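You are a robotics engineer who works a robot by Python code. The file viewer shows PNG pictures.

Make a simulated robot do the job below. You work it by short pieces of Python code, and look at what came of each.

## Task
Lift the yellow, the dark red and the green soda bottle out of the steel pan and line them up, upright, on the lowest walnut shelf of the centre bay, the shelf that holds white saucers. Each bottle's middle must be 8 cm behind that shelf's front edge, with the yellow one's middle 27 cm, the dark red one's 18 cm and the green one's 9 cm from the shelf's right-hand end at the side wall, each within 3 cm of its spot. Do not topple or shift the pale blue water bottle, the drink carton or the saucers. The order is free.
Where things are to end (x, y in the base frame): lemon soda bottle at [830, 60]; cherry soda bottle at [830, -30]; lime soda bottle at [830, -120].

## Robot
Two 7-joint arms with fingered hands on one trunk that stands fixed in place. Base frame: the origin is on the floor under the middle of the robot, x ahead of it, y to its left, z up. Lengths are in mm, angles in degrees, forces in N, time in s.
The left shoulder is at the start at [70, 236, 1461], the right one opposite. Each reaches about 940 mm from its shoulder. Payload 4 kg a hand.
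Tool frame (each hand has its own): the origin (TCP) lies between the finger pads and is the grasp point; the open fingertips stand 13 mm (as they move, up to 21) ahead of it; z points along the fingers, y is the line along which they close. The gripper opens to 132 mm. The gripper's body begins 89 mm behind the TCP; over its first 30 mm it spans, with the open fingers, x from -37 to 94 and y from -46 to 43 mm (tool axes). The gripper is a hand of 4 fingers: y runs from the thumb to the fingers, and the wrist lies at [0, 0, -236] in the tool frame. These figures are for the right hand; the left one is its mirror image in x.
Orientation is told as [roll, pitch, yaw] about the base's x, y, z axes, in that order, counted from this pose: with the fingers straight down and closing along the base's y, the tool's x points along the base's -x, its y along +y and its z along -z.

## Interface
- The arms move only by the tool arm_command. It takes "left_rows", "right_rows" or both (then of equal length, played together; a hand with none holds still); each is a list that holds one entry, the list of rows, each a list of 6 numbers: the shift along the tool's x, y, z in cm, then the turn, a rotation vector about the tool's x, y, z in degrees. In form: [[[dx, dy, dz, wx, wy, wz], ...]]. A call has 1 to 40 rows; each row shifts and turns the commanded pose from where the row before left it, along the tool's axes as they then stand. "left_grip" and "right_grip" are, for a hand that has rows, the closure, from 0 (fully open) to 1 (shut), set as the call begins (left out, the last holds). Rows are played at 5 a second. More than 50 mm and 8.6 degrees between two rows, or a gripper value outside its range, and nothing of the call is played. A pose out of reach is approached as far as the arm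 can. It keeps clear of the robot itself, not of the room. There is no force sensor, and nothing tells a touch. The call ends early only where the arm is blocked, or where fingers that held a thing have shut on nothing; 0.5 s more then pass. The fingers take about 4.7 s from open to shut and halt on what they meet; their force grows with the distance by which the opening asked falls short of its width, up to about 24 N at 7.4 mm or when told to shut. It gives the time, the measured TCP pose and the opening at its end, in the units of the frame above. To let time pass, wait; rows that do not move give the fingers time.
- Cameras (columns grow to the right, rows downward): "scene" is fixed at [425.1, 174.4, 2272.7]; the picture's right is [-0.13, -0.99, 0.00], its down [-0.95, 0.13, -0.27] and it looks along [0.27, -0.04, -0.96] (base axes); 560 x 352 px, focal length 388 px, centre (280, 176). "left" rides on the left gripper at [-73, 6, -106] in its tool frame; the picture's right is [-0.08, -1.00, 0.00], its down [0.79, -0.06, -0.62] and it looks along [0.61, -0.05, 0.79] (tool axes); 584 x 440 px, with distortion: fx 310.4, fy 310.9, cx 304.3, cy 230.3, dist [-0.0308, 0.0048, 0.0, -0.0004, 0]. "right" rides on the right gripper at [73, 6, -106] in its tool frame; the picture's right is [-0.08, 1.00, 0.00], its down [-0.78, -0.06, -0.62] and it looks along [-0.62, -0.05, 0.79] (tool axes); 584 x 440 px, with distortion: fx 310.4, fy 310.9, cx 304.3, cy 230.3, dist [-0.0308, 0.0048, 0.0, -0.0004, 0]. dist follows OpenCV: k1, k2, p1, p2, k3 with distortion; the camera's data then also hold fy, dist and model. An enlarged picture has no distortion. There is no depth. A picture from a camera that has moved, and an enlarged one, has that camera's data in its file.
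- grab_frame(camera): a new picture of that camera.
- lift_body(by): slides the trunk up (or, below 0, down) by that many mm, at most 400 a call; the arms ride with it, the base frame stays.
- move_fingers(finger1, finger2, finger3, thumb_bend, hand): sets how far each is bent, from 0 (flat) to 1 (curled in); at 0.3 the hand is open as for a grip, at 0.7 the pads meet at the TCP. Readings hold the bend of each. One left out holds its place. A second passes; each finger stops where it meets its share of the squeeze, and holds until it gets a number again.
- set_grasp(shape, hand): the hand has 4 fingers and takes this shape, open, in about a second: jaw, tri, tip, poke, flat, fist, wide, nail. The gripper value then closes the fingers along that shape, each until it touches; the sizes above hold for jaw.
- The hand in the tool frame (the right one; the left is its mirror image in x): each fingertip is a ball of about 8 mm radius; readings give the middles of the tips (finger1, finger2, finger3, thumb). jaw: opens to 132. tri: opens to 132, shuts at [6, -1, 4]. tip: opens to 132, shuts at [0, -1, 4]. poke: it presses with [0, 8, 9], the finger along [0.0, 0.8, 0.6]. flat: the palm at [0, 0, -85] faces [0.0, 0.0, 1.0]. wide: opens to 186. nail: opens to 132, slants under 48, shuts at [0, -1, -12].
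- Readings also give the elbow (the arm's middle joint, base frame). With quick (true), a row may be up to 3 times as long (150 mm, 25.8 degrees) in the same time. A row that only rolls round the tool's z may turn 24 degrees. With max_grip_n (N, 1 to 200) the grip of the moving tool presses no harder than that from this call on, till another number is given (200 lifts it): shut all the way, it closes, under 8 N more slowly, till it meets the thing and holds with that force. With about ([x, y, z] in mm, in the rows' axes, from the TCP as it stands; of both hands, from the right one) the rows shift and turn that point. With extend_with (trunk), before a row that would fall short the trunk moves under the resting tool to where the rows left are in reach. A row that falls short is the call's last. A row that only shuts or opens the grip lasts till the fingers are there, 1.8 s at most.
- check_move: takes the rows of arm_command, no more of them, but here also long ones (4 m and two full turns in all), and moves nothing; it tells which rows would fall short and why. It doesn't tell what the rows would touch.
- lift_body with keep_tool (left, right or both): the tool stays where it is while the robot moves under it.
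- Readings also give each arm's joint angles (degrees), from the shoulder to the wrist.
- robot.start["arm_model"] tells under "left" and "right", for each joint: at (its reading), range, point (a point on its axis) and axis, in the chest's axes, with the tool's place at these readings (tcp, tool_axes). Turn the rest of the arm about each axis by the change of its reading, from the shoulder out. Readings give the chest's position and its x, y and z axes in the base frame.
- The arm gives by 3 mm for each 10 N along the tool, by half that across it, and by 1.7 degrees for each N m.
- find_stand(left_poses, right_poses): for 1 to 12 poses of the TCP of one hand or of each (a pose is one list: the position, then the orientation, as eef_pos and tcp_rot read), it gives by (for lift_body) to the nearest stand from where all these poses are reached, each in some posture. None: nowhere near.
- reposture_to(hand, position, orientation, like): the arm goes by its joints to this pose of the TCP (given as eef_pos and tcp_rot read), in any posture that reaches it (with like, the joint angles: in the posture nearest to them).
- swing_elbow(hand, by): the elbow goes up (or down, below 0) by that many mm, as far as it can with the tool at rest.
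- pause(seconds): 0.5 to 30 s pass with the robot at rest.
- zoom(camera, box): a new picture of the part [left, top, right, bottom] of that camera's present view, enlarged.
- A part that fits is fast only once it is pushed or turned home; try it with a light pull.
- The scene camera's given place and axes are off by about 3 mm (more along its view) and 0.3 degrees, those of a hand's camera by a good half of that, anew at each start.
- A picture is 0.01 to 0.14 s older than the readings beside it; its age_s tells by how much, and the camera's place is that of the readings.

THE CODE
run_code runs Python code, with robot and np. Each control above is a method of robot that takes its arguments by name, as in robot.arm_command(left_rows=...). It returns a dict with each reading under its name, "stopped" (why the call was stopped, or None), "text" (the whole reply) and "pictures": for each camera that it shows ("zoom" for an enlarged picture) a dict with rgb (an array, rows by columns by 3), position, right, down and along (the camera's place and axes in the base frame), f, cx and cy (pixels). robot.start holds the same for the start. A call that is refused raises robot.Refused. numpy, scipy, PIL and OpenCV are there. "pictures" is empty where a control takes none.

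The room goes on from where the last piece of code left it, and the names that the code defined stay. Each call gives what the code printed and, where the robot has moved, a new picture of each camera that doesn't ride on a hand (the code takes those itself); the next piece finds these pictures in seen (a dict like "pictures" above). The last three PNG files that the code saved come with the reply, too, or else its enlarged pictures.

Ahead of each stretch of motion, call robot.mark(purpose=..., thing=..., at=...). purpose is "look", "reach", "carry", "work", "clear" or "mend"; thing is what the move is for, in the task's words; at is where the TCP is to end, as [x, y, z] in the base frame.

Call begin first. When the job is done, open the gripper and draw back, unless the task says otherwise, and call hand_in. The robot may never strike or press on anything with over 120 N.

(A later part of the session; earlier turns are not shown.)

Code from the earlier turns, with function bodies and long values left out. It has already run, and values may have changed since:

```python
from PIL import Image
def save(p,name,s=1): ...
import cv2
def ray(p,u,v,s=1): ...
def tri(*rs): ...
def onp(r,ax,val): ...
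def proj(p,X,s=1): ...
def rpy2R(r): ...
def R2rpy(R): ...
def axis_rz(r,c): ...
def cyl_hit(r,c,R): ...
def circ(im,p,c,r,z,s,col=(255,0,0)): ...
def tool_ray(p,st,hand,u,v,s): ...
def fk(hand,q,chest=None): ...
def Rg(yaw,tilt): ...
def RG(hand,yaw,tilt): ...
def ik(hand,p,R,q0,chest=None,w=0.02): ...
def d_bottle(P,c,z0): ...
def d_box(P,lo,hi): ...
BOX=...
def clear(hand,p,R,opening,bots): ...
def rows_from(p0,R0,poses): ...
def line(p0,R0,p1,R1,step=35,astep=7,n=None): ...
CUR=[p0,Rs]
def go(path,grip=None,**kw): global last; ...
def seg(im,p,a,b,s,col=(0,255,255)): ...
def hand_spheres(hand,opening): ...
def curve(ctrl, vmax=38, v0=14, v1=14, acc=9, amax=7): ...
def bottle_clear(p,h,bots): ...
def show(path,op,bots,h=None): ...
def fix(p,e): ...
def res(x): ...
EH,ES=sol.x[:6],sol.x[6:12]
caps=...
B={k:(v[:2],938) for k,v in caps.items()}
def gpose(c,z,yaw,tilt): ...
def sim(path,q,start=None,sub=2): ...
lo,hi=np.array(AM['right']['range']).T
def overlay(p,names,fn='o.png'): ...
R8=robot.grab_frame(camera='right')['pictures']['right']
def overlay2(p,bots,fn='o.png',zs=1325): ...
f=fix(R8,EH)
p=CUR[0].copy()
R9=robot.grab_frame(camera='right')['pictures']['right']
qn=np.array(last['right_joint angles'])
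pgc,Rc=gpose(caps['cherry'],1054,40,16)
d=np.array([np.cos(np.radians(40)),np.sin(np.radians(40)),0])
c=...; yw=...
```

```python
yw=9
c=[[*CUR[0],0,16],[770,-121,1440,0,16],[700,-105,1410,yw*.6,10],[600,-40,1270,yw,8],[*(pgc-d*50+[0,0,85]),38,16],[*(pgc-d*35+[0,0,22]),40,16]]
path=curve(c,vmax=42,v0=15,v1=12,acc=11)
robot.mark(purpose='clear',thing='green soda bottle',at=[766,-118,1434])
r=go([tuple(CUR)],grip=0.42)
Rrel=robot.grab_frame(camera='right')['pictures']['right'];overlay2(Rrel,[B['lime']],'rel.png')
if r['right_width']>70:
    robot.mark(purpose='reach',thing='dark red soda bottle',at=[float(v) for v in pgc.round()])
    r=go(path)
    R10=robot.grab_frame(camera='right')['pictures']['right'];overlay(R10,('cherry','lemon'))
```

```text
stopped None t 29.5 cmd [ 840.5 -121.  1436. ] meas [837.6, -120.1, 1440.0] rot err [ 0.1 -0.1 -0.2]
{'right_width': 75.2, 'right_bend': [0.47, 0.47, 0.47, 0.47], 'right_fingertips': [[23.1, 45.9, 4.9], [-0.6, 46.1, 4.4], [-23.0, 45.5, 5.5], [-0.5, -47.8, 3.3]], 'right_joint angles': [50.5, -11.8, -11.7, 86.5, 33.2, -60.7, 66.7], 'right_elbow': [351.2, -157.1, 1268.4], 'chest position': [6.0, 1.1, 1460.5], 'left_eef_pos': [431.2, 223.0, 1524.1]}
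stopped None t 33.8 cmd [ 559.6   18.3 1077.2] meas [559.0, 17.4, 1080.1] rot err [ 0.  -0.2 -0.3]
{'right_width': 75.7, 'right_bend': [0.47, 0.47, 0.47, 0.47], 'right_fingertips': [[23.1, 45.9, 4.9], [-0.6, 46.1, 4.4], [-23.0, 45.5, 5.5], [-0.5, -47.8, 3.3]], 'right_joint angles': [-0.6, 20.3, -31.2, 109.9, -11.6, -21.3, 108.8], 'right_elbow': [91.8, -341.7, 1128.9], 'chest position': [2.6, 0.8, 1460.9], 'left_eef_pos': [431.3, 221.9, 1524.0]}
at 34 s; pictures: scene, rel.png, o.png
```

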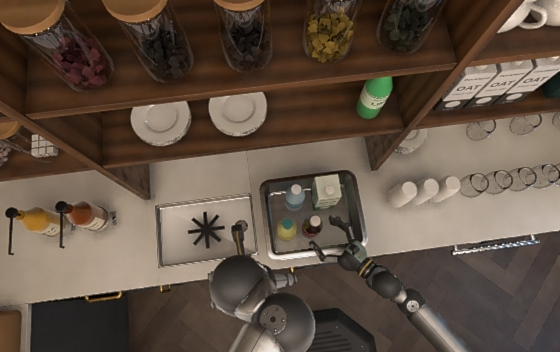

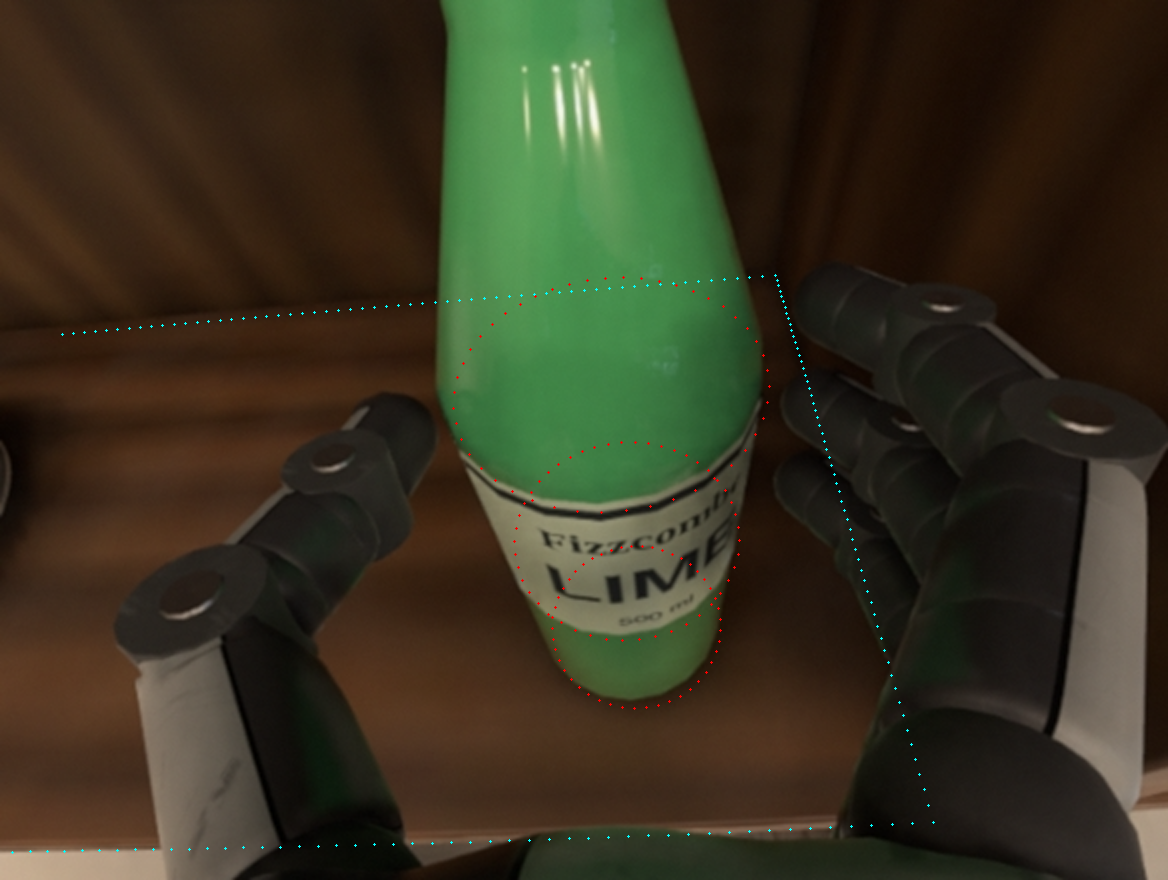

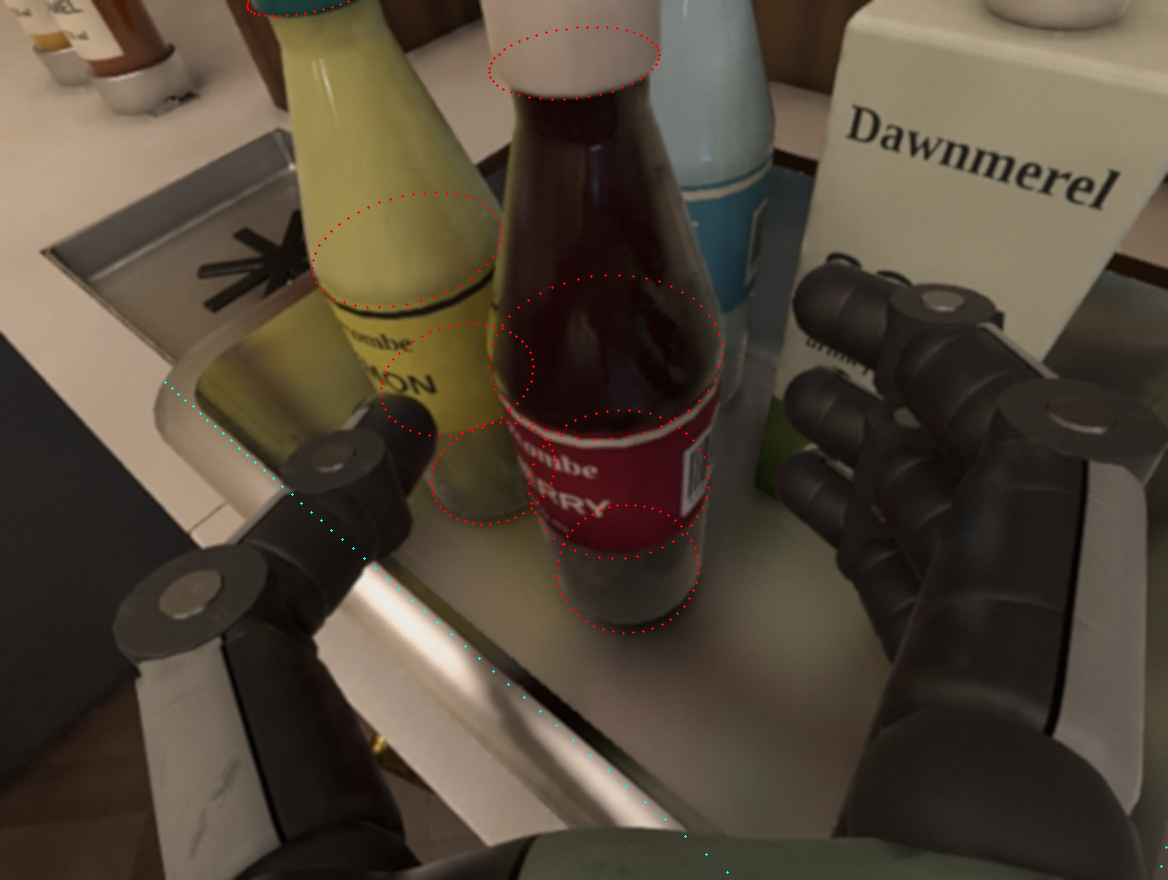

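```python
B['lime']=(np.array([841.5,-119.7]),1326)
pg,Rc=gpose([590.2,44.0],1053.5,40,16)
want=pg.copy();pg=pg-np.array([-0.6,-0.6,2.8])
r=go(line(*CUR,pg,Rc,n=3))
print('want',want.round(1))
if r['stopped'] is None and np.linalg.norm(np.array(r['right_eef_pos'])-want)<3:
    r=go([(pg,Rc)]*4,grip=1.0)
R11=robot.grab_frame(camera='right')['pictures']['right'];overlay(R11,('cherry','lemon'))
grasp_cherry=dict(last);B.pop('cherry',None)
qn=np.array(last['right_joint angles'])
for yw in (8,14,20):
    pe,Re=gpose([845,-28.5],1452,-8,16)
    c=[[*CUR[0],40,16],[*CUR[0][:2],1160,40,16],[590,35,1260,yw+12,16],[660,10,1370,yw,16],[705,-9,1470,yw*.4,16],[775,-19,1466,-8,16],[*pe,-8,16]]
    path=curve(c,vmax=34,v0=5,v1=10,acc=7)
    print(yw,robot.check_move(right_rows=[rows_from(*CUR,path)])['text'][:60])
    for (P,R),(q,e) in zip(path,sim(path,qn,sub=1)): print(P.round(),q.round(),round(e,1),*([clear('right',P,R,53,B),bottle_clear(P,115,B)] if yw==14 else []))
```

```text
stopped None t 34.9 cmd [ 587.6   41.9 1051.9] meas [585.3, 41.9, 1055.0] rot err [ 0.1 -0.3 -0.4]
{'right_width': 75.7, 'right_bend': [0.47, 0.47, 0.47, 0.47], 'right_fingertips': [[23.1, 45.9, 4.9], [-0.6, 46.1, 4.4], [-23.0, 45.5, 5.5], [-0.5, -47.8, 3.3]], 'right_joint angles': [4.2, 16.4, -34.2, 100.6, -9.7, -18.2, 106.9], 'right_elbow': [120.5, -316.3, 1124.4], 'chest position': [2.7, 0.9, 1460.4], 'left_eef_pos': [431.1, 222.0, 1524.1]}
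want [ 587.    41.3 1054.7]
stopped None t 37.2 cmd [ 587.6   41.9 1051.9] meas [585.1, 42.4, 1054.9] rot err [ 0.  -0.3 -0.1]
{'right_width': 52.3, 'right_bend': [0.54, 0.54, 0.54, 0.54], 'right_fingertips': [[23.2, 33.4, 5.5], [0.4, 34.1, 4.5], [-23.2, 34.2, 4.4], [0.2, -36.4, 3.8]], 'right_joint angles': [4.2, 16.4, -34.2, 100.6, -9.7, -18.2, 106.9], 'right_elbow': [120.5, -316.3, 1124.4], 'chest position': [2.6, 1.2, 1460.4], 'left_eef_pos': [431.2, 222.3, 1524.0]}
8 every row is in reach
right fingertips at the last pose, as 
[ 588.   42. 1057.] [  5.  16. -34. 100. -10. -19. 107.] 0.0
[ 588.   42. 1069.] [  5.  16. -34. 102. -11. -20. 108.] 0.0
[ 588.   42. 1087.] [  5.  17. -33. 105. -11. -23. 109.] 0.0
[ 588.   42. 1113.] [  6.  17. -33. 108. -12. -27. 111.] 0.0
[ 588.   41. 1146.] [  7.  16. -32. 113. -12. -33. 112.] 0.0
[ 588.   40. 1179.] [  7.  15. -33. 117.  -9. -40. 111.] 0.0
[ 589.   38. 1213.] [  8.  12. -35. 121.   1. -48. 104.] 0.0
[ 594.   35. 1246.] [ 12.   8. -41. 122.  20. -54.  92.] 0.0
[ 605.   30. 1277.] [ 18.   5. -47. 122.  39. -59.  80.] 0.0
[ 620.   24. 1307.] [ 25.   3. -50. 120.  54. -62.  70.] 0.0
[ 637.   18. 1335.] [ 32.   0. -51. 117.  65. -65.  63.] 0.0
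[ 654.   12. 1363.] [ 39.  -2. -51. 113.  75. -68.  56.] 0.0
[ 669.    6. 1392.] [ 45.  -4. -50. 109.  82. -70.  50.] 0.0
[ 684.    0. 1422.] [ 45. -14. -41. 106.  84. -66.  37.] 0.0
[ 701.   -6. 1450.] [ 49. -19. -35. 101.  84. -64.  32.] 0.0
[ 729.  -12. 1467.] [ 53. -20. -32.  93.  81. -62.  37.] 0.0
[ 762.  -17. 1466.] [ 55. -21. -30.  85.  75. -57.  46.] 0.0
[ 792.  -21. 1462.] [ 57. -22. -27.  78.  68. -54.  53.] 0.0
[ 815.  -24. 1458.] [ 58. -22. -24.  73.  62. -52.  58.] 0.0
[ 831.  -27. 1455.] [ 60. -22. -22.  69.  58. -50.  61.] 0.0
[ 841.  -28. 1453.] [ 60. -22. -21.  67.  56. -49.  63.] 0.0
14 every row is in reach
right fingertips at the last pose, as 
[ 588.   42. 1057.] [  5.  16. -34. 100. -10. -19. 107.] 0.0 {'rimF': 11, 'lemon': 19, 'carton': 29} {'lemon': 22, 'carton': 39}
[ 588.   42. 1069.] [  5.  16. -34. 102. -11. -20. 108.] 0.0 {'lemon': 19, 'rimF': 23, 'carton': 29} {'lemon': 22, 'carton': 39}
[ 588.   42. 1087.] [  5.  17. -33. 105. -12. -23. 109.] 0.0 {'lemon': 21, 'carton': 29, 'rimF': 41} {'lemon': 22, 'carton': 39}
[ 588.   42. 1113.] [  6.  17. -33. 108. -12. -27. 111.] 0.0 {'lemon': 29, 'carton': 29, 'rimF': 67} {'lemon': 22, 'carton': 39}
[ 588.   41. 1146.] [  7.  17. -32. 113. -13. -33. 113.] 0.0 {'lemon': 35, 'carton': 37, 'water': 76} {'lemon': 23, 'carton': 38}
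[ 588.   40. 1179.] [  8.  15. -32. 117. -12. -39. 113.] 0.0 {'lemon': 42, 'carton': 48, 'water': 86} {'lemon': 23, 'carton': 38}
[ 589.   38. 1213.] [  9.  13. -33. 120.  -8. -46. 111.] 0.0 {'lemon': 65, 'carton': 71, 'water': 99} {'lemon': 31, 'carton': 37}
[ 594.   35. 1246.] [ 12.  11. -36. 123.   2. -53. 105.] 0.0 {'lemon': 94, 'carton': 98, 'water': 115} {'carton': 31, 'lemon': 44}
[ 605.   30. 1277.] [ 17.  10. -39. 123.  12. -59. 100.] 0.0 {'lemon': 124, 'carton': 124, 'water': 134} {'carton': 40, 'lemon': 52}
[ 620.   24. 1307.] [ 24.  10. -43. 123.  22. -64.  97.] 0.0 {'shelf': 123, 'carton': 150, 'lemon': 154} {'water': 62, 'carton': 65}
[ 637.   18. 1335.] [ 31.  10. -46. 121.  28. -69.  96.] 0.0 {'shelf': 110, 'lime': 174, 'carton': 176} {'water': 79, 'carton': 93}
[ 654.   12. 1363.] [ 38.  11. -48. 118.  33. -73.  97.] 0.0 {'shelf': 104, 'lime': 157, 'saucer': 172} {'shelf': 88, 'water': 103}
[ 669.    6. 1392.] [ 45.  11. -49. 116.  35. -77.  99.] 0.0 {'shelf': 99, 'lime': 142, 'saucer': 162} {'shelf': 72, 'water': 131}
[ 684.    0. 1422.] [ 50.  10. -50. 113.  36. -81. 100.] 0.0 {'shelf': 104, 'lime': 127, 'saucer': 159} {'shelf': 58, 'upper': 115}
[ 701.   -6. 1450.] [ 57.  10. -51. 108.  37. -84. 102.] 0.0 {'lime': 111, 'shelf': 115, 'upper': 142} {'shelf': 41, 'upper': 83}
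[ 729.  -12. 1467.] [ 63.   9. -54. 101.  39. -85. 105.] 0.0 {'lime': 89, 'upper': 111, 'shelf': 118} {'shelf': 29, 'upper': 52}
[ 762.  -17. 1466.] [ 67.   7. -58.  92.  41. -84. 109.] 0.0 {'lime': 63, 'upper': 80, 'shelf': 110} {'shelf': 25, 'upper': 44}
[ 792.  -21. 1462.] [ 68.   5. -56.  84.  39. -80. 109.] 0.0 {'lime': 41, 'upper': 55, 'shelf': 105} {'shelf': 21, 'lime': 48}
[ 815.  -24. 1458.] [ 68.   2. -53.  78.  36. -76. 110.] 0.0 {'lime': 27, 'upper': 40, 'shelf': 101} {'shelf': 17, 'lime': 36}
[ 831.  -27. 1455.] [ 67.   1. -50.  75.  34. -73. 110.] 0.0 {'lime': 18, 'upper': 33, 'shelf': 98} {'shelf': 14, 'lime': 31}
[ 841.  -28. 1453.] [ 67.  -0. -49.  72.  33. -71. 111.] 0.0 {'lime': 13, 'upper': 31, 'shelf': 96} {'shelf': 12, 'lime': 29}
20 every row is in reach
right fingertips at the last pose, as 
[ 588.   42. 1057.] [  5.  16. -34. 100. -10. -19. 107.] 0.0
[ 588.   42. 1069.] [  5.  17. -34. 102. -11. -20. 108.] 0.0
[ 588.   42. 1088.] [  5.  17. -33. 105. -12. -23. 109.] 0.0
[ 588.   42. 1113.] [  6.  17. -33. 108. -13. -27. 111.] 0.0
[ 588.   41. 1146.] [  7.  17. -32. 112. -14. -32. 113.] 0.0
[ 588.   40. 1180.] [  9.  16. -31. 116. -16. -38. 116.] 0.0
[ 589.   38. 1213.] [ 11.  15. -31. 120. -16. -44. 117.] 0.0
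[ 594.   35. 1246.] [ 13.  13. -31. 122. -14. -51. 117.] 0.0
[ 605.   30. 1278.] [ 17.  11. -30. 123. -13. -57. 118.] 0.0
[ 620.   24. 1307.] [ 21.   9. -30. 123. -11. -62. 117.] 0.0
[ 638.   18. 1336.] [ 26.   8. -31. 122.  -9. -66. 117.] 0.0
[ 654.   12. 1364.] [ 32.   8. -32. 120.  -6. -70. 118.] 0.0
[ 670.    6. 1393.] [ 38.   8. -34. 117.  -3. -75. 119.] 0.0
[ 684.   -0. 1423.] [ 44.   8. -36. 115.  -0. -79. 121.] 0.0
[ 702.   -6. 1451.] [ 52.   9. -39. 110.   2. -82. 125.] 0.0
[ 729.  -12. 1467.] [ 61.  11. -47. 103.   6. -85. 130.] 0.0
[ 761.  -17. 1466.] [ 67.  11. -54.  94.  10. -85. 136.] 0.0
[ 792.  -21. 1462.] [ 70.   9. -56.  87.  11. -82. 137.] 0.0
[ 815.  -24. 1458.] [ 71.   8. -55.  81.  11. -79. 137.] 0.0
[ 831.  -27. 1455.] [ 71.   7. -55.  77.  10. -76. 137.] 0.0
[ 841.  -28. 1453.] [ 72.   6. -54.  75.  10. -74. 137.] 0.0
at 37 s; pictures: scene, o.png
```

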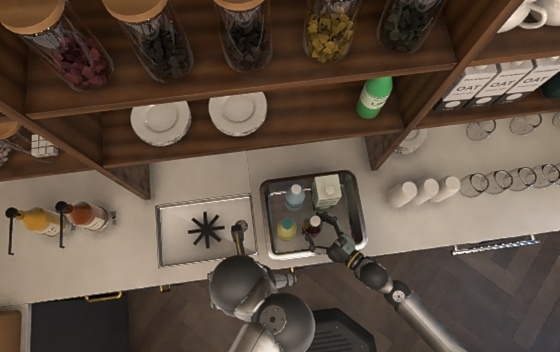

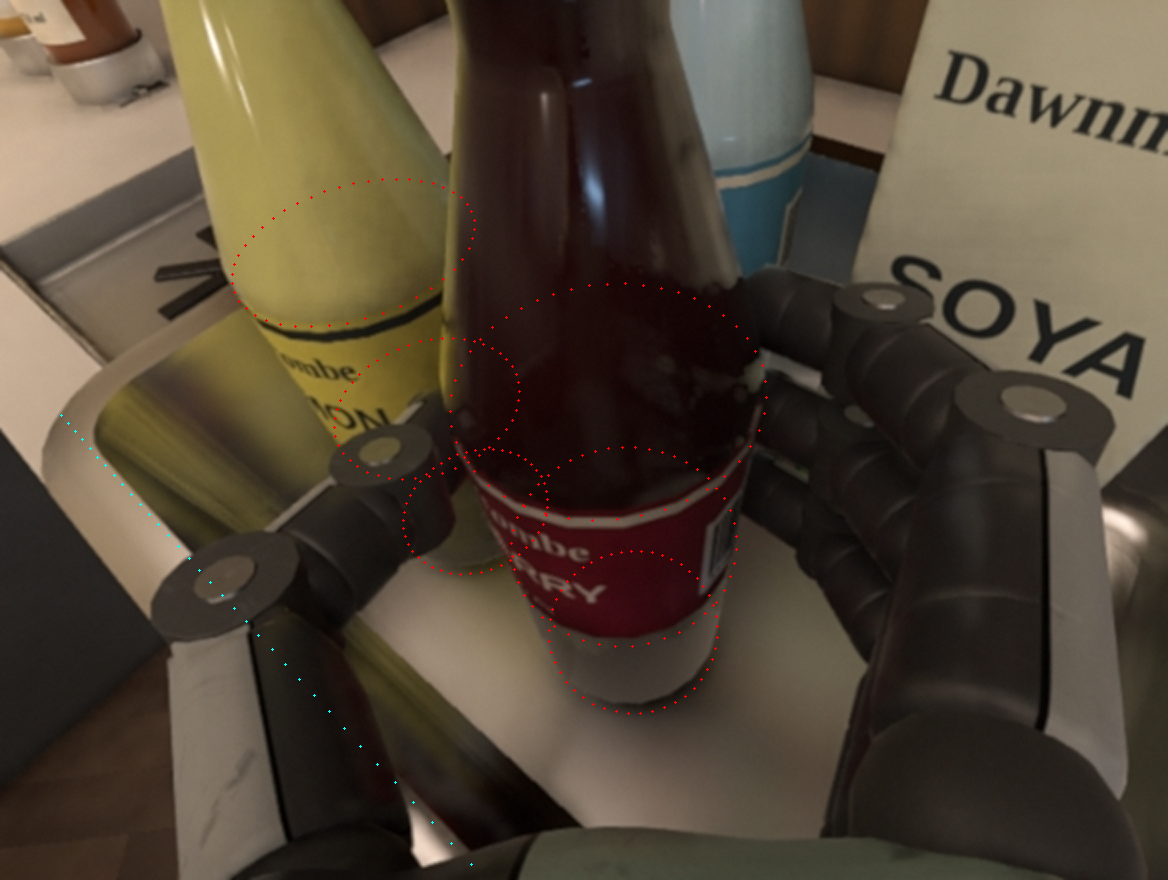

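```python
yw=12.5
pe,Re=gpose([845,-27.5],1451,-8,16)
c=[[*CUR[0],40,16],[*CUR[0][:2],1160,40,16],[590,35,1260,yw+12,16],[660,10,1370,yw,16],[705,-8,1470,yw*.4,16],[775,-18,1466,-8,16],[*pe,-8,16]]
path=curve(c,vmax=34,v0=5,v1=10,acc=7)
chk=robot.check_move(right_rows=[rows_from(*CUR,path)])['text'];print(chk[:80])
Q=np.array([a for a,b in sim(path,qn,sub=1)]);print(np.minimum(Q-lo,hi-Q).min(0).round(),Q[-1].round())
if chk.startswith('every row'):
    robot.mark(purpose='carry',thing='dark red soda bottle',at=[839,-27,1441])
    r=go(path)
    R12=robot.grab_frame(camera='right')['pictures']['right'];overlay2(R12,[B['lime']])
```

```text
every row is in reach
right fingertips at the last pose, as now bent (base frame
[71. 20. 89. 21. 34. 30. 59.] [ 66.  -3. -47.  71.  39. -69. 103.]
stopped None t 42.4 cmd [ 840.9  -26.9 1452.2] meas [837.8, -27.1, 1454.5] rot err [-0.1 -0.1  0.2]
{'right_width': 52.3, 'right_bend': [0.54, 0.54, 0.54, 0.54], 'right_fingertips': [[23.2, 33.4, 5.5], [0.4, 34.1, 4.5], [-23.2, 34.2, 4.4], [0.2, -36.4, 3.8]], 'right_joint angles': [64.8, -5.1, -44.1, 72.4, 46.3, -68.0, 92.5], 'right_elbow': [392.3, -179.9, 1336.0], 'chest position': [6.5, 1.5, 1460.7], 'left_eef_pos': [432.1, 222.9, 1522.4]}
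at 42 s; pictures: scene, o.png
```

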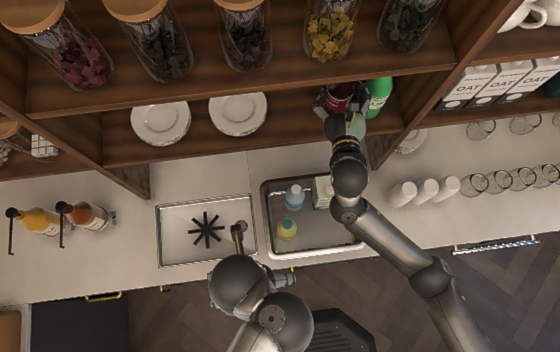

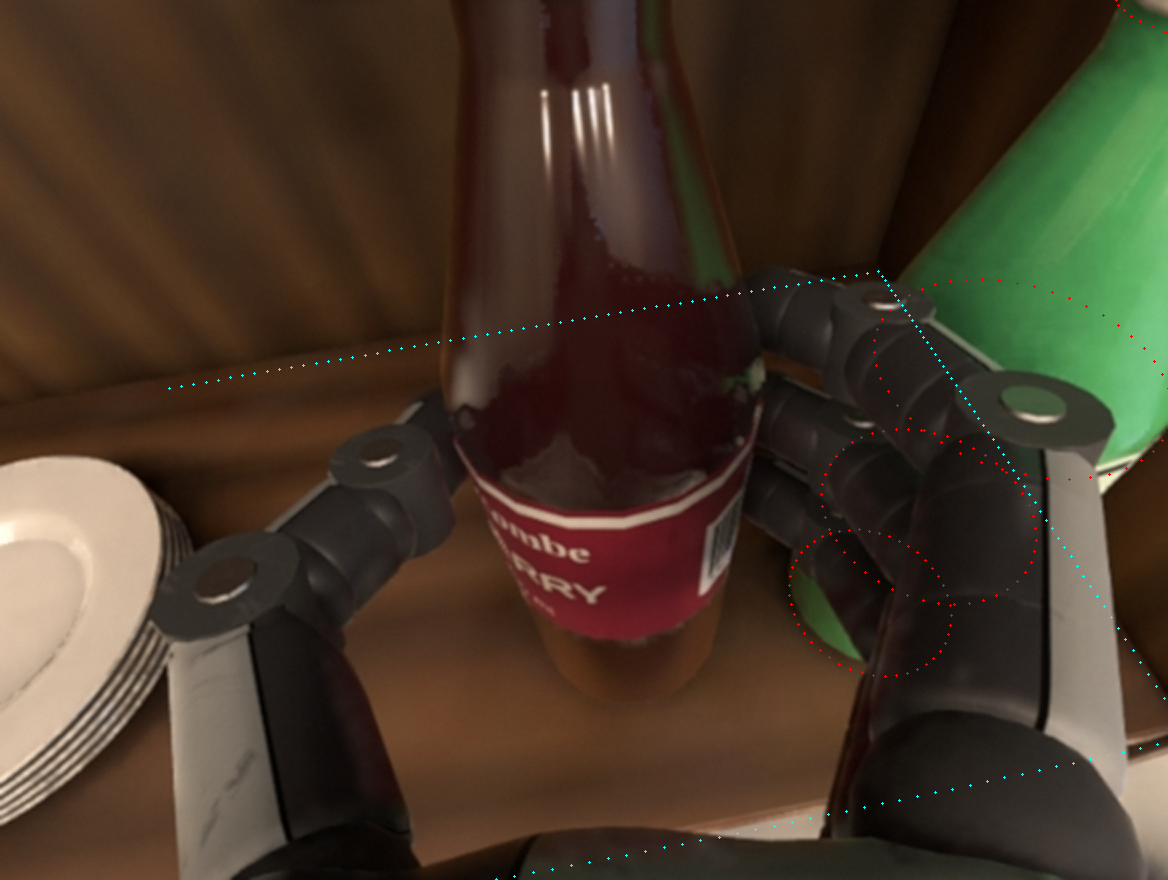

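```python
p=CUR[0].copy()
r=go([(p+[0,0,-z],CUR[1]) for z in (7,12,15)])
BOX['lefthand']=([385,135,1505],[535,310,1800])
B['cherry']=(np.array([842,-27.5]),1326)
qn=np.array(last['right_joint angles'])
pgl,Rle=gpose(caps['lemon'],1054,25,16)
print(clear('right',pgl,Rle,72,{'water':B['water']}))
d=np.array([np.cos(np.radians(25)),np.sin(np.radians(25)),0])
for yw in (10,17,24):
    c=[[*CUR[0],-8,16],[770,-17,1440,-8,16],[700,5,1405,yw*.5,10],[600,70,1270,yw,8],[*(pgl-d*50+[0,0,85]),25,16],[*(pgl-d*35+[0,0,22]),25,16]]
    path=curve(c,vmax=42,v0=15,v1=12,acc=11)
    print(yw,robot.check_move(right_rows=[rows_from(*CUR,path+[(pgl,Rle)])])['text'][:60])
    for (P,R),(q,e) in zip(path,sim(path,qn,sub=1)): print(P.round(),q.round(),round(e,1),*([clear('right',P,R,72,B)] if yw==17 else []))
```

```text
stopped None t 43.2 cmd [ 840.9  -26.9 1437.2] meas [838.4, -26.7, 1441.5] rot err [-0.1 -0.2  0.2]
{'right_width': 52.3, 'right_bend': [0.54, 0.54, 0.54, 0.54], 'right_fingertips': [[23.2, 33.4, 5.5], [0.4, 34.1, 4.5], [-23.2, 34.2, 4.4], [0.2, -36.4, 3.8]], 'right_joint angles': [63.6, -4.4, -45.1, 72.8, 45.5, -67.2, 94.3], 'right_elbow': [387.0, -187.9, 1328.2], 'chest position': [6.6, 1.3, 1460.4], 'left_eef_pos': [432.0, 222.5, 1522.6]}
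{'rimF': 9, 'rimL': 17, 'water': 36}
10 every row is in reach
right fingertips at the last pose, as 
[ 827.  -25. 1438.] [ 63.  -4. -47.  74.  47. -68.  94.] 0.0
[ 803.  -21. 1437.] [ 63.  -2. -51.  79.  53. -72.  93.] 0.0
[ 769.  -15. 1433.] [ 64.   3. -59.  87.  60. -77.  91.] 0.0
[ 733.   -5. 1421.] [ 61.   7. -63.  97.  64. -77.  90.] 0.0
[ 703.    7. 1399.] [ 57.  10. -67. 104.  65. -74.  90.] 0.0
[ 677.   21. 1372.] [ 55.  11. -72. 107.  71. -70.  89.] 0.0
[ 654.   35. 1343.] [ 53.  11. -77. 109.  77. -67.  86.] 0.0
[ 632.   49. 1313.] [ 50.  10. -81. 109.  81. -62.  84.] 0.0
[ 612.   62. 1281.] [ 47.  10. -85. 110.  81. -59.  86.] 0.0
[ 593.   74. 1249.] [ 45.  11. -88. 110.  78. -56.  91.] 0.0
[ 575.   84. 1215.] [ 43.  14. -90. 111.  73. -54.  97.] 0.0
[ 561.   93. 1179.] [ 41.  16. -92. 110.  65. -52. 105.] 0.0
[ 553.  100. 1141.] [ 39.  18. -93. 108.  58. -49. 112.] 0.0
[ 551.  106. 1110.] [ 38.  18. -94. 104.  54. -46. 117.] 0.0
[ 553.  108. 1088.] [ 37.  18. -94. 101.  52. -43. 120.] 0.0
[ 555.  109. 1077.] [ 37.  18. -95.  99.  51. -42. 121.] 0.0
17 every row is in reach
right fingertips at the last pose, as 
[ 827.  -25. 1438.] [ 63.  -4. -47.  74.  47. -68.  94.] 0.0 {'cherry': 5, 'lime': 11, 'upper': 51}
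[ 802.  -21. 1437.] [ 63.  -2. -51.  79.  53. -72.  93.] 0.0 {'cherry': 13, 'lime': 24, 'upper': 65}
[ 768.  -15. 1433.] [ 63.   3. -58.  88.  59. -76.  91.] 0.0 {'cherry': 35, 'lime': 51, 'lefthand': 75}
[ 734.   -6. 1422.] [ 58.   6. -59.  98.  59. -75.  90.] 0.0 {'cherry': 62, 'shelf': 74, 'lime': 81}
[ 704.    6. 1400.] [ 51.   9. -57. 106.  54. -70.  91.] 0.0 {'shelf': 73, 'cherry': 85, 'lime': 110}
[ 679.   20. 1373.] [ 46.  11. -60. 111.  53. -66.  92.] 0.0 {'shelf': 81, 'cherry': 109, 'lefthand': 121}
[ 655.   34. 1344.] [ 42.  12. -64. 113.  55. -62.  92.] 0.0 {'shelf': 97, 'lefthand': 123, 'cherry': 131}
[ 633.   48. 1314.] [ 39.  13. -68. 114.  57. -58.  91.] 0.0 {'shelf': 113, 'lefthand': 128, 'water': 151}
[ 613.   61. 1283.] [ 36.  13. -71. 115.  58. -54.  92.] 0.0 {'lemon': 121, 'water': 125, 'carton': 127}
[ 593.   73. 1250.] [ 33.  14. -74. 115.  57. -51.  94.] 0.0 {'lemon': 88, 'carton': 103, 'water': 104}
[ 576.   84. 1216.] [ 31.  15. -76. 114.  55. -48.  97.] 0.0 {'lemon': 55, 'carton': 85, 'water': 94}
[ 561.   93. 1180.] [ 29.  16. -78. 112.  52. -46. 100.] 0.0 {'lemon': 32, 'carton': 80, 'water': 94}
[ 553.  100. 1142.] [ 27.  17. -79. 109.  49. -43. 104.] 0.0 {'lemon': 33, 'carton': 83, 'rimF': 88}
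[ 551.  106. 1110.] [ 26.  17. -80. 105.  46. -40. 108.] 0.0 {'lemon': 28, 'rimF': 57, 'rimL': 73}
[ 553.  108. 1088.] [ 26.  17. -80. 102.  45. -37. 110.] 0.0 {'lemon': 21, 'rimF': 37, 'rimL': 53}
[ 555.  109. 1077.] [ 25.  16. -80. 100.  44. -36. 112.] 0.0 {'lemon': 17, 'rimF': 27, 'rimL': 43}
24 every row is in reach
right fingertips at the last pose, as 
[ 827.  -25. 1438.] [ 63.  -4. -47.  74.  47. -68.  94.] 0.0
[ 802.  -21. 1437.] [ 63.  -1. -51.  80.  52. -72.  93.] 0.0
[ 767.  -14. 1433.] [ 62.   3. -56.  89.  58. -76.  91.] 0.0
[ 735.   -6. 1422.] [ 55.   6. -55.  99.  54. -74.  90.] 0.0
[ 709.    4. 1404.] [ 46.   6. -49. 107.  44. -68.  91.] 0.0
[ 682.   18. 1377.] [ 38.   8. -47. 113.  36. -64.  93.] 0.0
[ 658.   32. 1348.] [ 33.   9. -49. 116.  33. -59.  95.] 0.0
[ 636.   47. 1317.] [ 28.  11. -52. 117.  33. -55.  96.] 0.0
[ 614.   60. 1286.] [ 25.  12. -55. 118.  34. -51.  96.] 0.0
[ 595.   72. 1252.] [ 22.  13. -58. 118.  35. -47.  96.] 0.0
[ 577.   83. 1218.] [ 19.  13. -60. 116.  37. -44.  95.] 0.0
[ 562.   92. 1181.] [ 16.  13. -63. 114.  38. -42.  94.] 0.0
[ 553.  100. 1143.] [ 15.  13. -64. 110.  38. -38.  96.] 0.0
[ 551.  105. 1110.] [ 14.  13. -65. 106.  38. -35.  98.] 0.0
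[ 553.  108. 1088.] [ 13.  12. -65. 103.  37. -32. 100.] 0.0
[ 555.  109. 1077.] [ 13.  12. -65. 100.  36. -31. 101.] 0.0
at 43 s; pictures: scene
```

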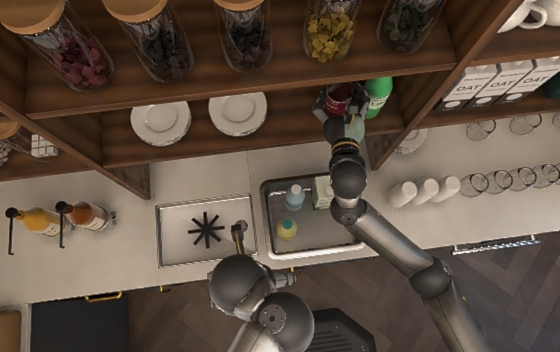

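```python
yw=24
c=[[*CUR[0],-8,16],[770,-17,1440,-8,16],[700,5,1405,yw*.5,10],[600,70,1270,yw,8],[*(pgl-d*50+[0,0,85]),25,16],[*(pgl-d*35+[0,0,22]),25,16]]
path=curve(c,vmax=42,v0=15,v1=12,acc=11)
print([list(clear('right',P,R,72,B).items())[0] for P,R in path])
robot.mark(purpose='clear',thing='dark red soda bottle',at=[767,-14,1433])
r=go([tuple(CUR)],grip=0.45)
Rrel=robot.grab_frame(camera='right')['pictures']['right'];overlay2(Rrel,[B['lime'],B['cherry']],'rel.png')
if r['right_width']>68:
    robot.mark(purpose='reach',thing='yellow soda bottle',at=[float(v) for v in pgl.round()])
    r=go(path)
    R13=robot.grab_frame(camera='right')['pictures']['right'];overlay(R13,('water','lemon'))
```

```text
[('cherry', 5), ('cherry', 13), ('cherry', 36), ('cherry', 59), ('shelf', 71), ('shelf', 77), ('shelf', 92), ('shelf', 108), ('lemon', 124), ('lemon', 91), ('lemon', 58), ('lemon', 33), ('lemon', 33), ('lemon', 28), ('lemon', 21), ('lemon', 17)]
stopped None t 44.6 cmd [ 840.9  -26.9 1437.2] meas [838.1, -27.1, 1439.8] rot err [-0.1 -0.3  0.1]
{'right_width': 72.9, 'right_bend': [0.48, 0.48, 0.48, 0.48], 'right_fingertips': [[23.7, 45.0, 4.5], [-0.1, 43.9, 4.8], [-23.4, 44.0, 5.7], [-0.1, -46.6, 4.3]], 'right_joint angles': [63.5, -4.5, -44.9, 72.5, 45.3, -67.0, 94.4], 'right_elbow': [388.9, -185.5, 1327.6], 'chest position': [5.6, 1.1, 1460.0], 'left_eef_pos': [431.0, 223.3, 1522.2]}
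stopped None t 49.0 cmd [ 555.4  109.5 1077.2] meas [554.7, 109.9, 1080.4] rot err [ 0.1 -0.4  0. ]
{'right_width': 72.9, 'right_bend': [0.48, 0.48, 0.48, 0.48], 'right_fingertips': [[23.7, 45.0, 4.5], [-0.1, 43.9, 4.8], [-23.4, 44.0, 5.7], [-0.1, -46.6, 4.3]], 'right_joint angles': [11.1, 11.3, -63.1, 101.7, 35.2, -29.7, 98.7], 'right_elbow': [149.5, -274.0, 1122.7], 'chest position': [3.1, 1.2, 1460.0], 'left_eef_pos': [431.0, 223.0, 1522.3]}
at 49 s; pictures: scene, rel.png, o.png
```

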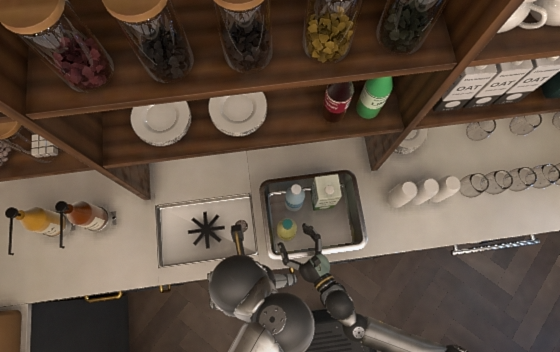

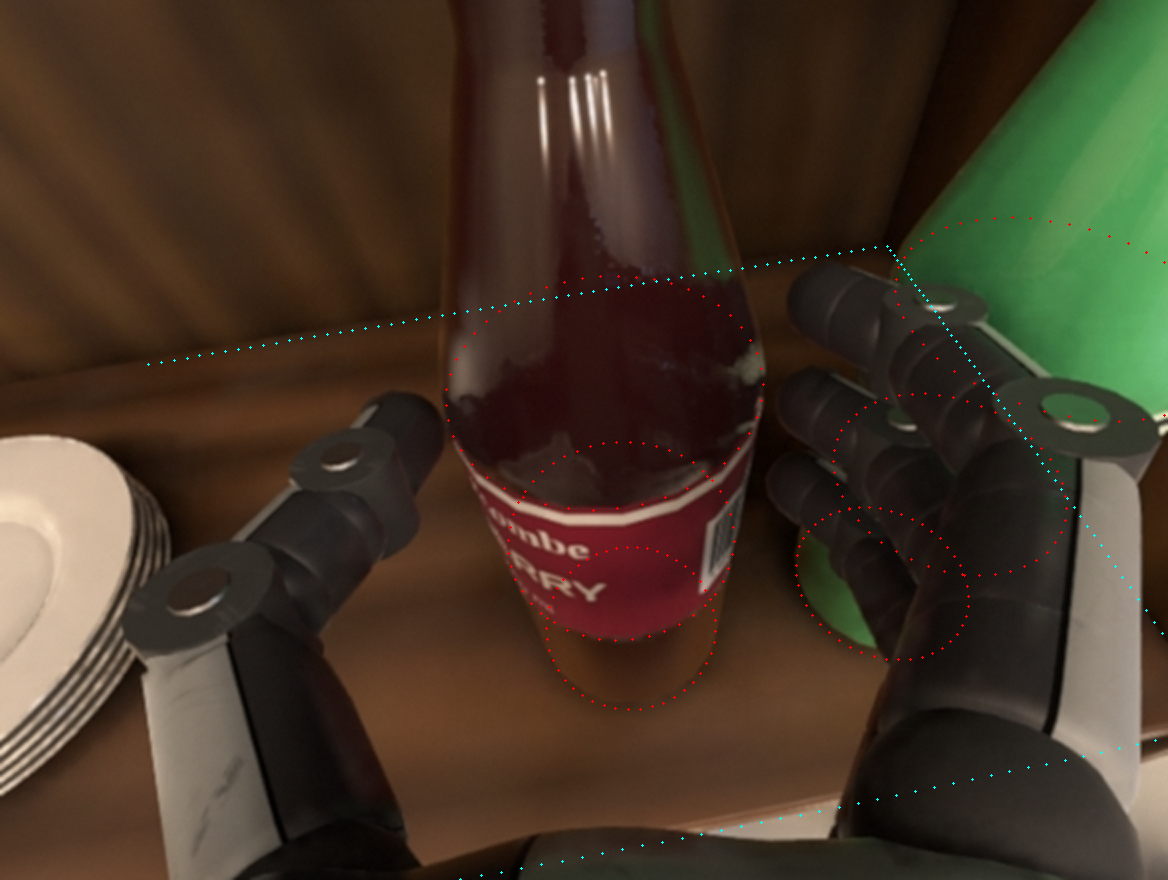

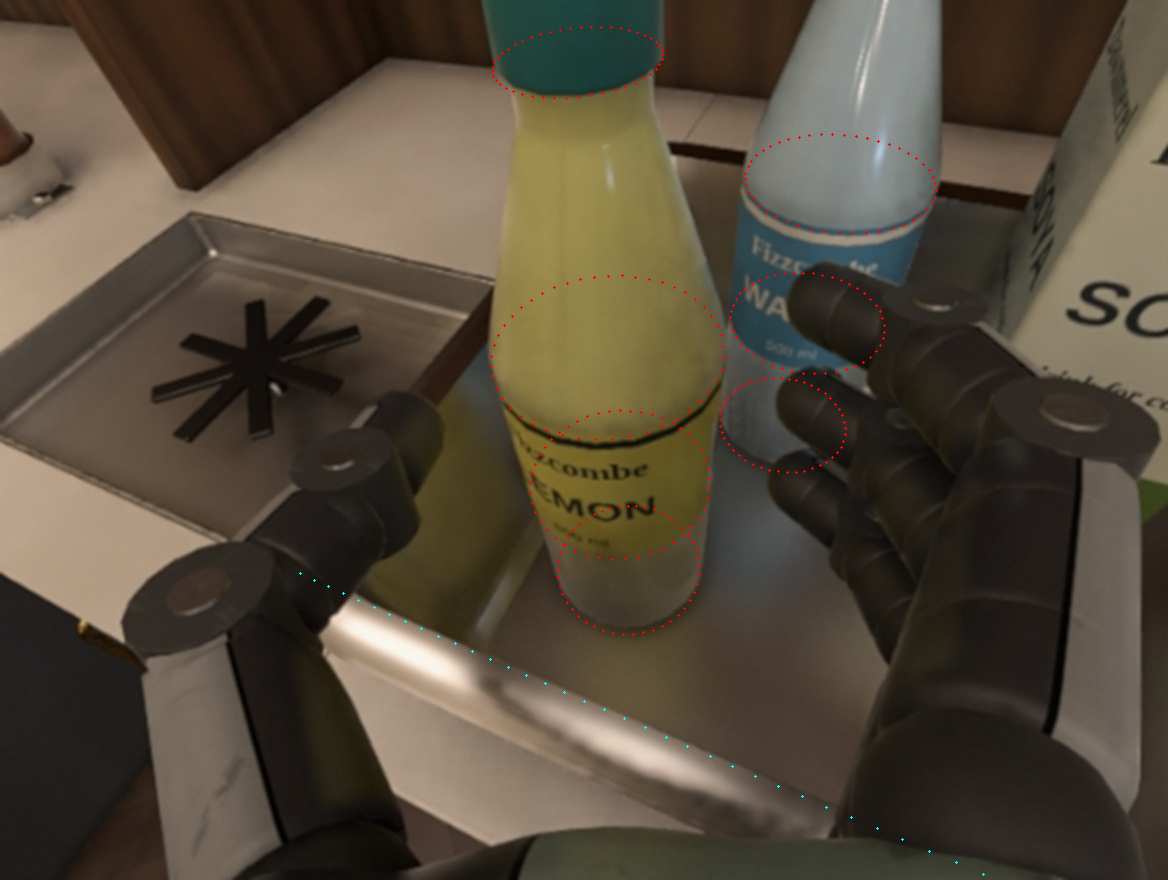

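```python
pg,Rle=gpose([591.4,126.2],1053.5,25,16)
want=pg.copy();pg=pg-np.array([-1.5,0.4,3.0])
r=go(line(*CUR,pg,Rle,n=3))
print('want',want.round(1))
if r['stopped'] is None and np.linalg.norm(np.array(r['right_eef_pos'])-want)<3:
    r=go([(pg,Rle)]*4,grip=1.0)
R14=robot.grab_frame(camera='right')['pictures']['right'];overlay(R14,('water','lemon'))
grasp_lemon=dict(last);B.pop('lemon',None)
BOX['lefthand']=([385,135,1505],[478,310,1820]);BOX['leftcam']=([470,205,1600],[535,250,1670])
qn=np.array(last['right_joint angles'])
pe,Re=gpose([845,64.5],1451,-6,16)
def lem(yw): return [[*CUR[0],25,16],[*CUR[0][:2],1160,25,16],[592,115,1270,(yw+25)/2,16],[665,85,1375,yw,16],[710,72,1470,yw*.6,16],[780,72,1466,-3,16],[*pe,-6,16]]
for yw in (14,20,26):
    path=curve(lem(yw),vmax=34,v0=5,v1=10,acc=7)
    print(yw,robot.check_move(right_rows=[rows_from(*CUR,path)])['text'][:160])
    for (P,R),(q,e) in zip(path,sim(path,qn,sub=1)): print(P.round(),q.round(),round(e,1),*([clear('right',P,R,53,B),bottle_clear(P,115,B)] if yw==20 else []))
```

```text
stopped None t 50.0 cmd [ 589.2  124.1 1051.7] meas [586.8, 124.1, 1054.3] rot err [ 0.1 -0.5  0.1]
{'right_width': 72.9, 'right_bend': [0.48, 0.48, 0.48, 0.48], 'right_fingertips': [[23.7, 45.0, 4.5], [-0.1, 43.9, 4.8], [-23.4, 44.0, 5.7], [-0.1, -46.6, 4.3]], 'right_joint angles': [14.5, 7.9, -62.3, 91.7, 31.7, -25.9, 103.5], 'right_elbow': [170.5, -254.8, 1127.8], 'chest position': [3.5, 1.5, 1460.1], 'left_eef_pos': [431.0, 223.3, 1522.2]}
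want [ 587.7  124.5 1054.7]
stopped None t 51.9 cmd [ 589.2  124.1 1051.7] meas [586.4, 123.9, 1054.3] rot err [ 0.1 -0.4  0.2]
{'right_width': 53.2, 'right_bend': [0.54, 0.54, 0.55, 0.53], 'right_fingertips': [[22.6, 35.0, 5.4], [0.0, 35.3, 5.0], [-22.6, 33.5, 5.0], [-0.1, -36.2, 3.0]], 'right_joint angles': [14.4, 7.9, -62.3, 91.8, 31.7, -26.0, 103.4], 'right_elbow': [170.5, -254.8, 1127.8], 'chest position': [3.3, 1.3, 1460.1], 'left_eef_pos': [430.9, 223.1, 1522.3]}
14 every row is in reach
right fingertips at the last pose, as now bent (base frame): [[846.0, 29.0, 1476.0], [839.0, 30.0, 1454.0], [833.0, 32.0, 1432.0], [845.0,
[ 589.  124. 1057.] [ 15.   8. -62.  91.  31. -27. 104.] 0.0
[ 589.  124. 1068.] [ 15.   8. -62.  93.  31. -28. 103.] 0.0
[ 589.  124. 1087.] [ 16.   8. -61.  96.  31. -31. 102.] 0.0
[ 589.  124. 1113.] [ 16.   8. -61.  99.  32. -35. 100.] 0.0
[ 589.  123. 1145.] [ 18.   7. -61. 103.  34. -40.  97.] 0.0
[ 590.  122. 1178.] [ 19.   6. -60. 107.  37. -44.  94.] 0.0
[ 590.  120. 1212.] [ 21.   4. -61. 109.  42. -49.  89.] 0.0
[ 594.  116. 1245.] [ 24.   2. -61. 111.  48. -53.  83.] 0.0
[ 603.  111. 1276.] [ 28.  -0. -61. 111.  54. -58.  78.] 0.0
[ 618.  104. 1306.] [ 32.  -2. -59. 111.  58. -61.  74.] 0.0
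[ 636.   97. 1333.] [ 36.  -4. -57. 109.  60. -64.  73.] 0.0
[ 654.   90. 1361.] [ 41.  -5. -55. 107.  61. -68.  71.] 0.0
[ 670.   84. 1389.] [ 45.  -6. -54. 104.  63. -70.  70.] 0.0
[ 685.   79. 1418.] [ 51.  -7. -53. 100.  65. -73.  70.] 0.0
[ 702.   75. 1447.] [ 56.  -8. -52.  96.  66. -76.  70.] 0.0
[ 729.   72. 1466.] [ 60. -11. -50.  88.  65. -75.  72.] 0.0
[ 762.   72. 1467.] [ 63. -14. -48.  78.  63. -70.  76.] 0.0
[ 792.   70. 1462.] [ 64. -17. -45.  69.  58. -65.  81.] 0.0
[ 815.   68. 1458.] [ 66. -19. -42.  62.  54. -61.  85.] 0.0
[ 831.   66. 1454.] [ 67. -20. -40.  57.  50. -59.  87.] 0.0
[ 841.   65. 1452.] [ 68. -21. -39.  54.  49. -57.  89.] 0.0
20 every row is in reach
right fingertips at the last pose, as now bent (base frame): [[846.0, 29.0, 1476.0], [839.0, 30.0, 1454.0], [833.0, 31.0, 1432.0], [845.0,
[ 589.  124. 1057.] [ 15.   8. -62.  91.  31. -27. 104.] 0.0 {'rimF': 10, 'rimL': 24, 'water': 39} {'rimL': 27, 'rimF': 44}
[ 589.  124. 1068.] [ 15.   8. -62.  93.  31. -28. 103.] 0.0 {'rimF': 22, 'rimL': 32, 'water': 41} {'rimL': 27, 'rimF': 44}
[ 589.  124. 1087.] [ 16.   8. -61.  96.  31. -31. 102.] 0.0 {'rimF': 41, 'water': 45, 'rimL': 49} {'rimL': 28, 'rimF': 44}
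[ 589.  124. 1113.] [ 16.   8. -61.  99.  32. -35. 100.] 0.0 {'water': 51, 'rimF': 66, 'carton': 70} {'rimL': 28, 'rimF': 44}
[ 589.  123. 1145.] [ 18.   7. -60. 103.  33. -40.  98.] 0.0 {'water': 56, 'carton': 74, 'rimF': 99} {'rimL': 29, 'rimF': 44}
[ 590.  122. 1179.] [ 19.   7. -60. 107.  35. -44.  95.] 0.0 {'water': 64, 'carton': 79, 'rimF': 132} {'rimL': 42, 'water': 44}
[ 590.  120. 1212.] [ 21.   5. -60. 110.  38. -49.  91.] 0.0 {'water': 73, 'carton': 95, 'shelf': 165} {'water': 48, 'rimL': 70}
[ 594.  116. 1245.] [ 24.   4. -59. 112.  41. -54.  88.] 0.0 {'water': 90, 'carton': 115, 'lefthand': 146} {'water': 54, 'carton': 81}
[ 603.  111. 1277.] [ 27.   2. -58. 113.  43. -59.  85.] 0.0 {'water': 110, 'lefthand': 123, 'carton': 136} {'water': 45, 'carton': 79}
[ 618.  104. 1306.] [ 30.   1. -55. 113.  42. -63.  85.] 0.0 {'lefthand': 109, 'shelf': 124, 'water': 131} {'water': 48, 'carton': 87}
[ 636.   97. 1333.] [ 33.  -1. -51. 112.  39. -65.  85.] 0.0 {'lefthand': 105, 'shelf': 110, 'saucer': 153} {'water': 67, 'carton': 102}
[ 654.   90. 1361.] [ 36.  -3. -48. 111.  38. -68.  85.] 0.0 {'lefthand': 91, 'shelf': 101, 'saucer': 143} {'shelf': 88, 'water': 94}
[ 670.   84. 1389.] [ 40.  -4. -46. 108.  38. -71.  84.] 0.0 {'lefthand': 78, 'shelf': 94, 'saucer': 132} {'shelf': 71, 'saucer': 112}
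[ 686.   79. 1418.] [ 46.  -5. -46. 105.  40. -74.  85.] 0.0 {'lefthand': 67, 'shelf': 97, 'cherry': 117} {'shelf': 56, 'saucer': 101}
[ 702.   75. 1447.] [ 53.  -5. -47. 101.  43. -77.  86.] 0.0 {'lefthand': 57, 'cherry': 102, 'shelf': 109} {'shelf': 40, 'upper': 84}
[ 729.   72. 1466.] [ 60.  -5. -50.  92.  47. -78.  89.] 0.0 {'lefthand': 42, 'cherry': 82, 'upper': 110} {'shelf': 28, 'upper': 53}
[ 762.   72. 1467.] [ 65.  -8. -53.  81.  50. -76.  93.] 0.0 {'lefthand': 34, 'cherry': 60, 'upper': 80} {'shelf': 26, 'upper': 43}
[ 792.   70. 1462.] [ 67. -11. -52.  72.  49. -72.  96.] 0.0 {'cherry': 39, 'lefthand': 48, 'upper': 55} {'shelf': 21, 'saucer': 45}
[ 815.   68. 1458.] [ 68. -13. -50.  65.  46. -68.  98.] 0.0 {'cherry': 26, 'upper': 40, 'lefthand': 67} {'shelf': 17, 'cherry': 36}
[ 831.   66. 1454.] [ 69. -15. -48.  59.  43. -65. 100.] 0.0 {'cherry': 17, 'upper': 34, 'saucer': 81} {'shelf': 13, 'cherry': 32}
[ 841.   65. 1452.] [ 70. -16. -47.  56.  42. -63. 102.] 0.0 {'cherry': 12, 'upper': 32, 'saucer': 80} {'shelf': 11, 'cherry': 30}
26 every row is in reach
right fingertips at the last pose, as now bent (base frame): [[846.0, 29.0, 1476.0], [839.0, 30.0, 1454.0], [833.0, 31.0, 1431.0], [845.0,
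[ 589.  124. 1057.] [ 15.   8. -62.  91.  31. -27. 104.] 0.0
[ 589.  124. 1069.] [ 15.   8. -62.  93.  31. -29. 103.] 0.0
[ 589.  124. 1088.] [ 16.   8. -61.  96.  31. -31. 102.] 0.0
[ 589.  124. 1113.] [ 16.   8. -61. 100.  32. -35. 100.] 0.0
[ 590.  123. 1146.] [ 18.   8. -60. 104.  32. -40.  98.] 0.0
[ 590.  122. 1180.] [ 19.   7. -59. 108.  33. -45.  96.] 0.0
[ 591.  120. 1214.] [ 21.   6. -59. 111.  34. -50.  94.] 0.0
[ 594.  116. 1247.] [ 23.   5. -57. 113.  34. -55.  93.] 0.0
[ 605.  111. 1279.] [ 26.   4. -54. 115.  30. -59.  93.] 0.0
[ 620.  104. 1309.] [ 27.   2. -48. 115.  24. -62.  94.] 0.0
[ 638.   96. 1336.] [ 28.  -2. -41. 114.  17. -65.  94.] 0.0
[ 656.   89. 1364.] [ 31.  -5. -37. 112.  13. -68.  94.] 0.0
[ 672.   83. 1393.] [ 35.  -7. -35. 110.  13. -70.  94.] 0.0
[ 688.   78. 1423.] [ 42.  -6. -36. 107.  17. -73.  95.] 0.0
[ 706.   75. 1451.] [ 50.  -4. -40. 102.  22. -76.  99.] 0.0
[ 732.   72. 1467.] [ 59.  -2. -48.  95.  29. -78. 104.] 0.0
[ 761.   72. 1467.] [ 66.  -3. -55.  85.  35. -78. 109.] 0.0
[ 791.   70. 1462.] [ 69.  -6. -56.  75.  36. -76. 112.] 0.0
[ 815.   68. 1458.] [ 71.  -8. -55.  67.  35. -73. 113.] 0.0
[ 831.   66. 1454.] [ 71. -10. -54.  62.  33. -70. 115.] 0.0
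[ 841.   65. 1452.] [ 72. -11. -53.  59.  32. -68. 115.] 0.0
at 52 s; pictures: scene, o.png
```

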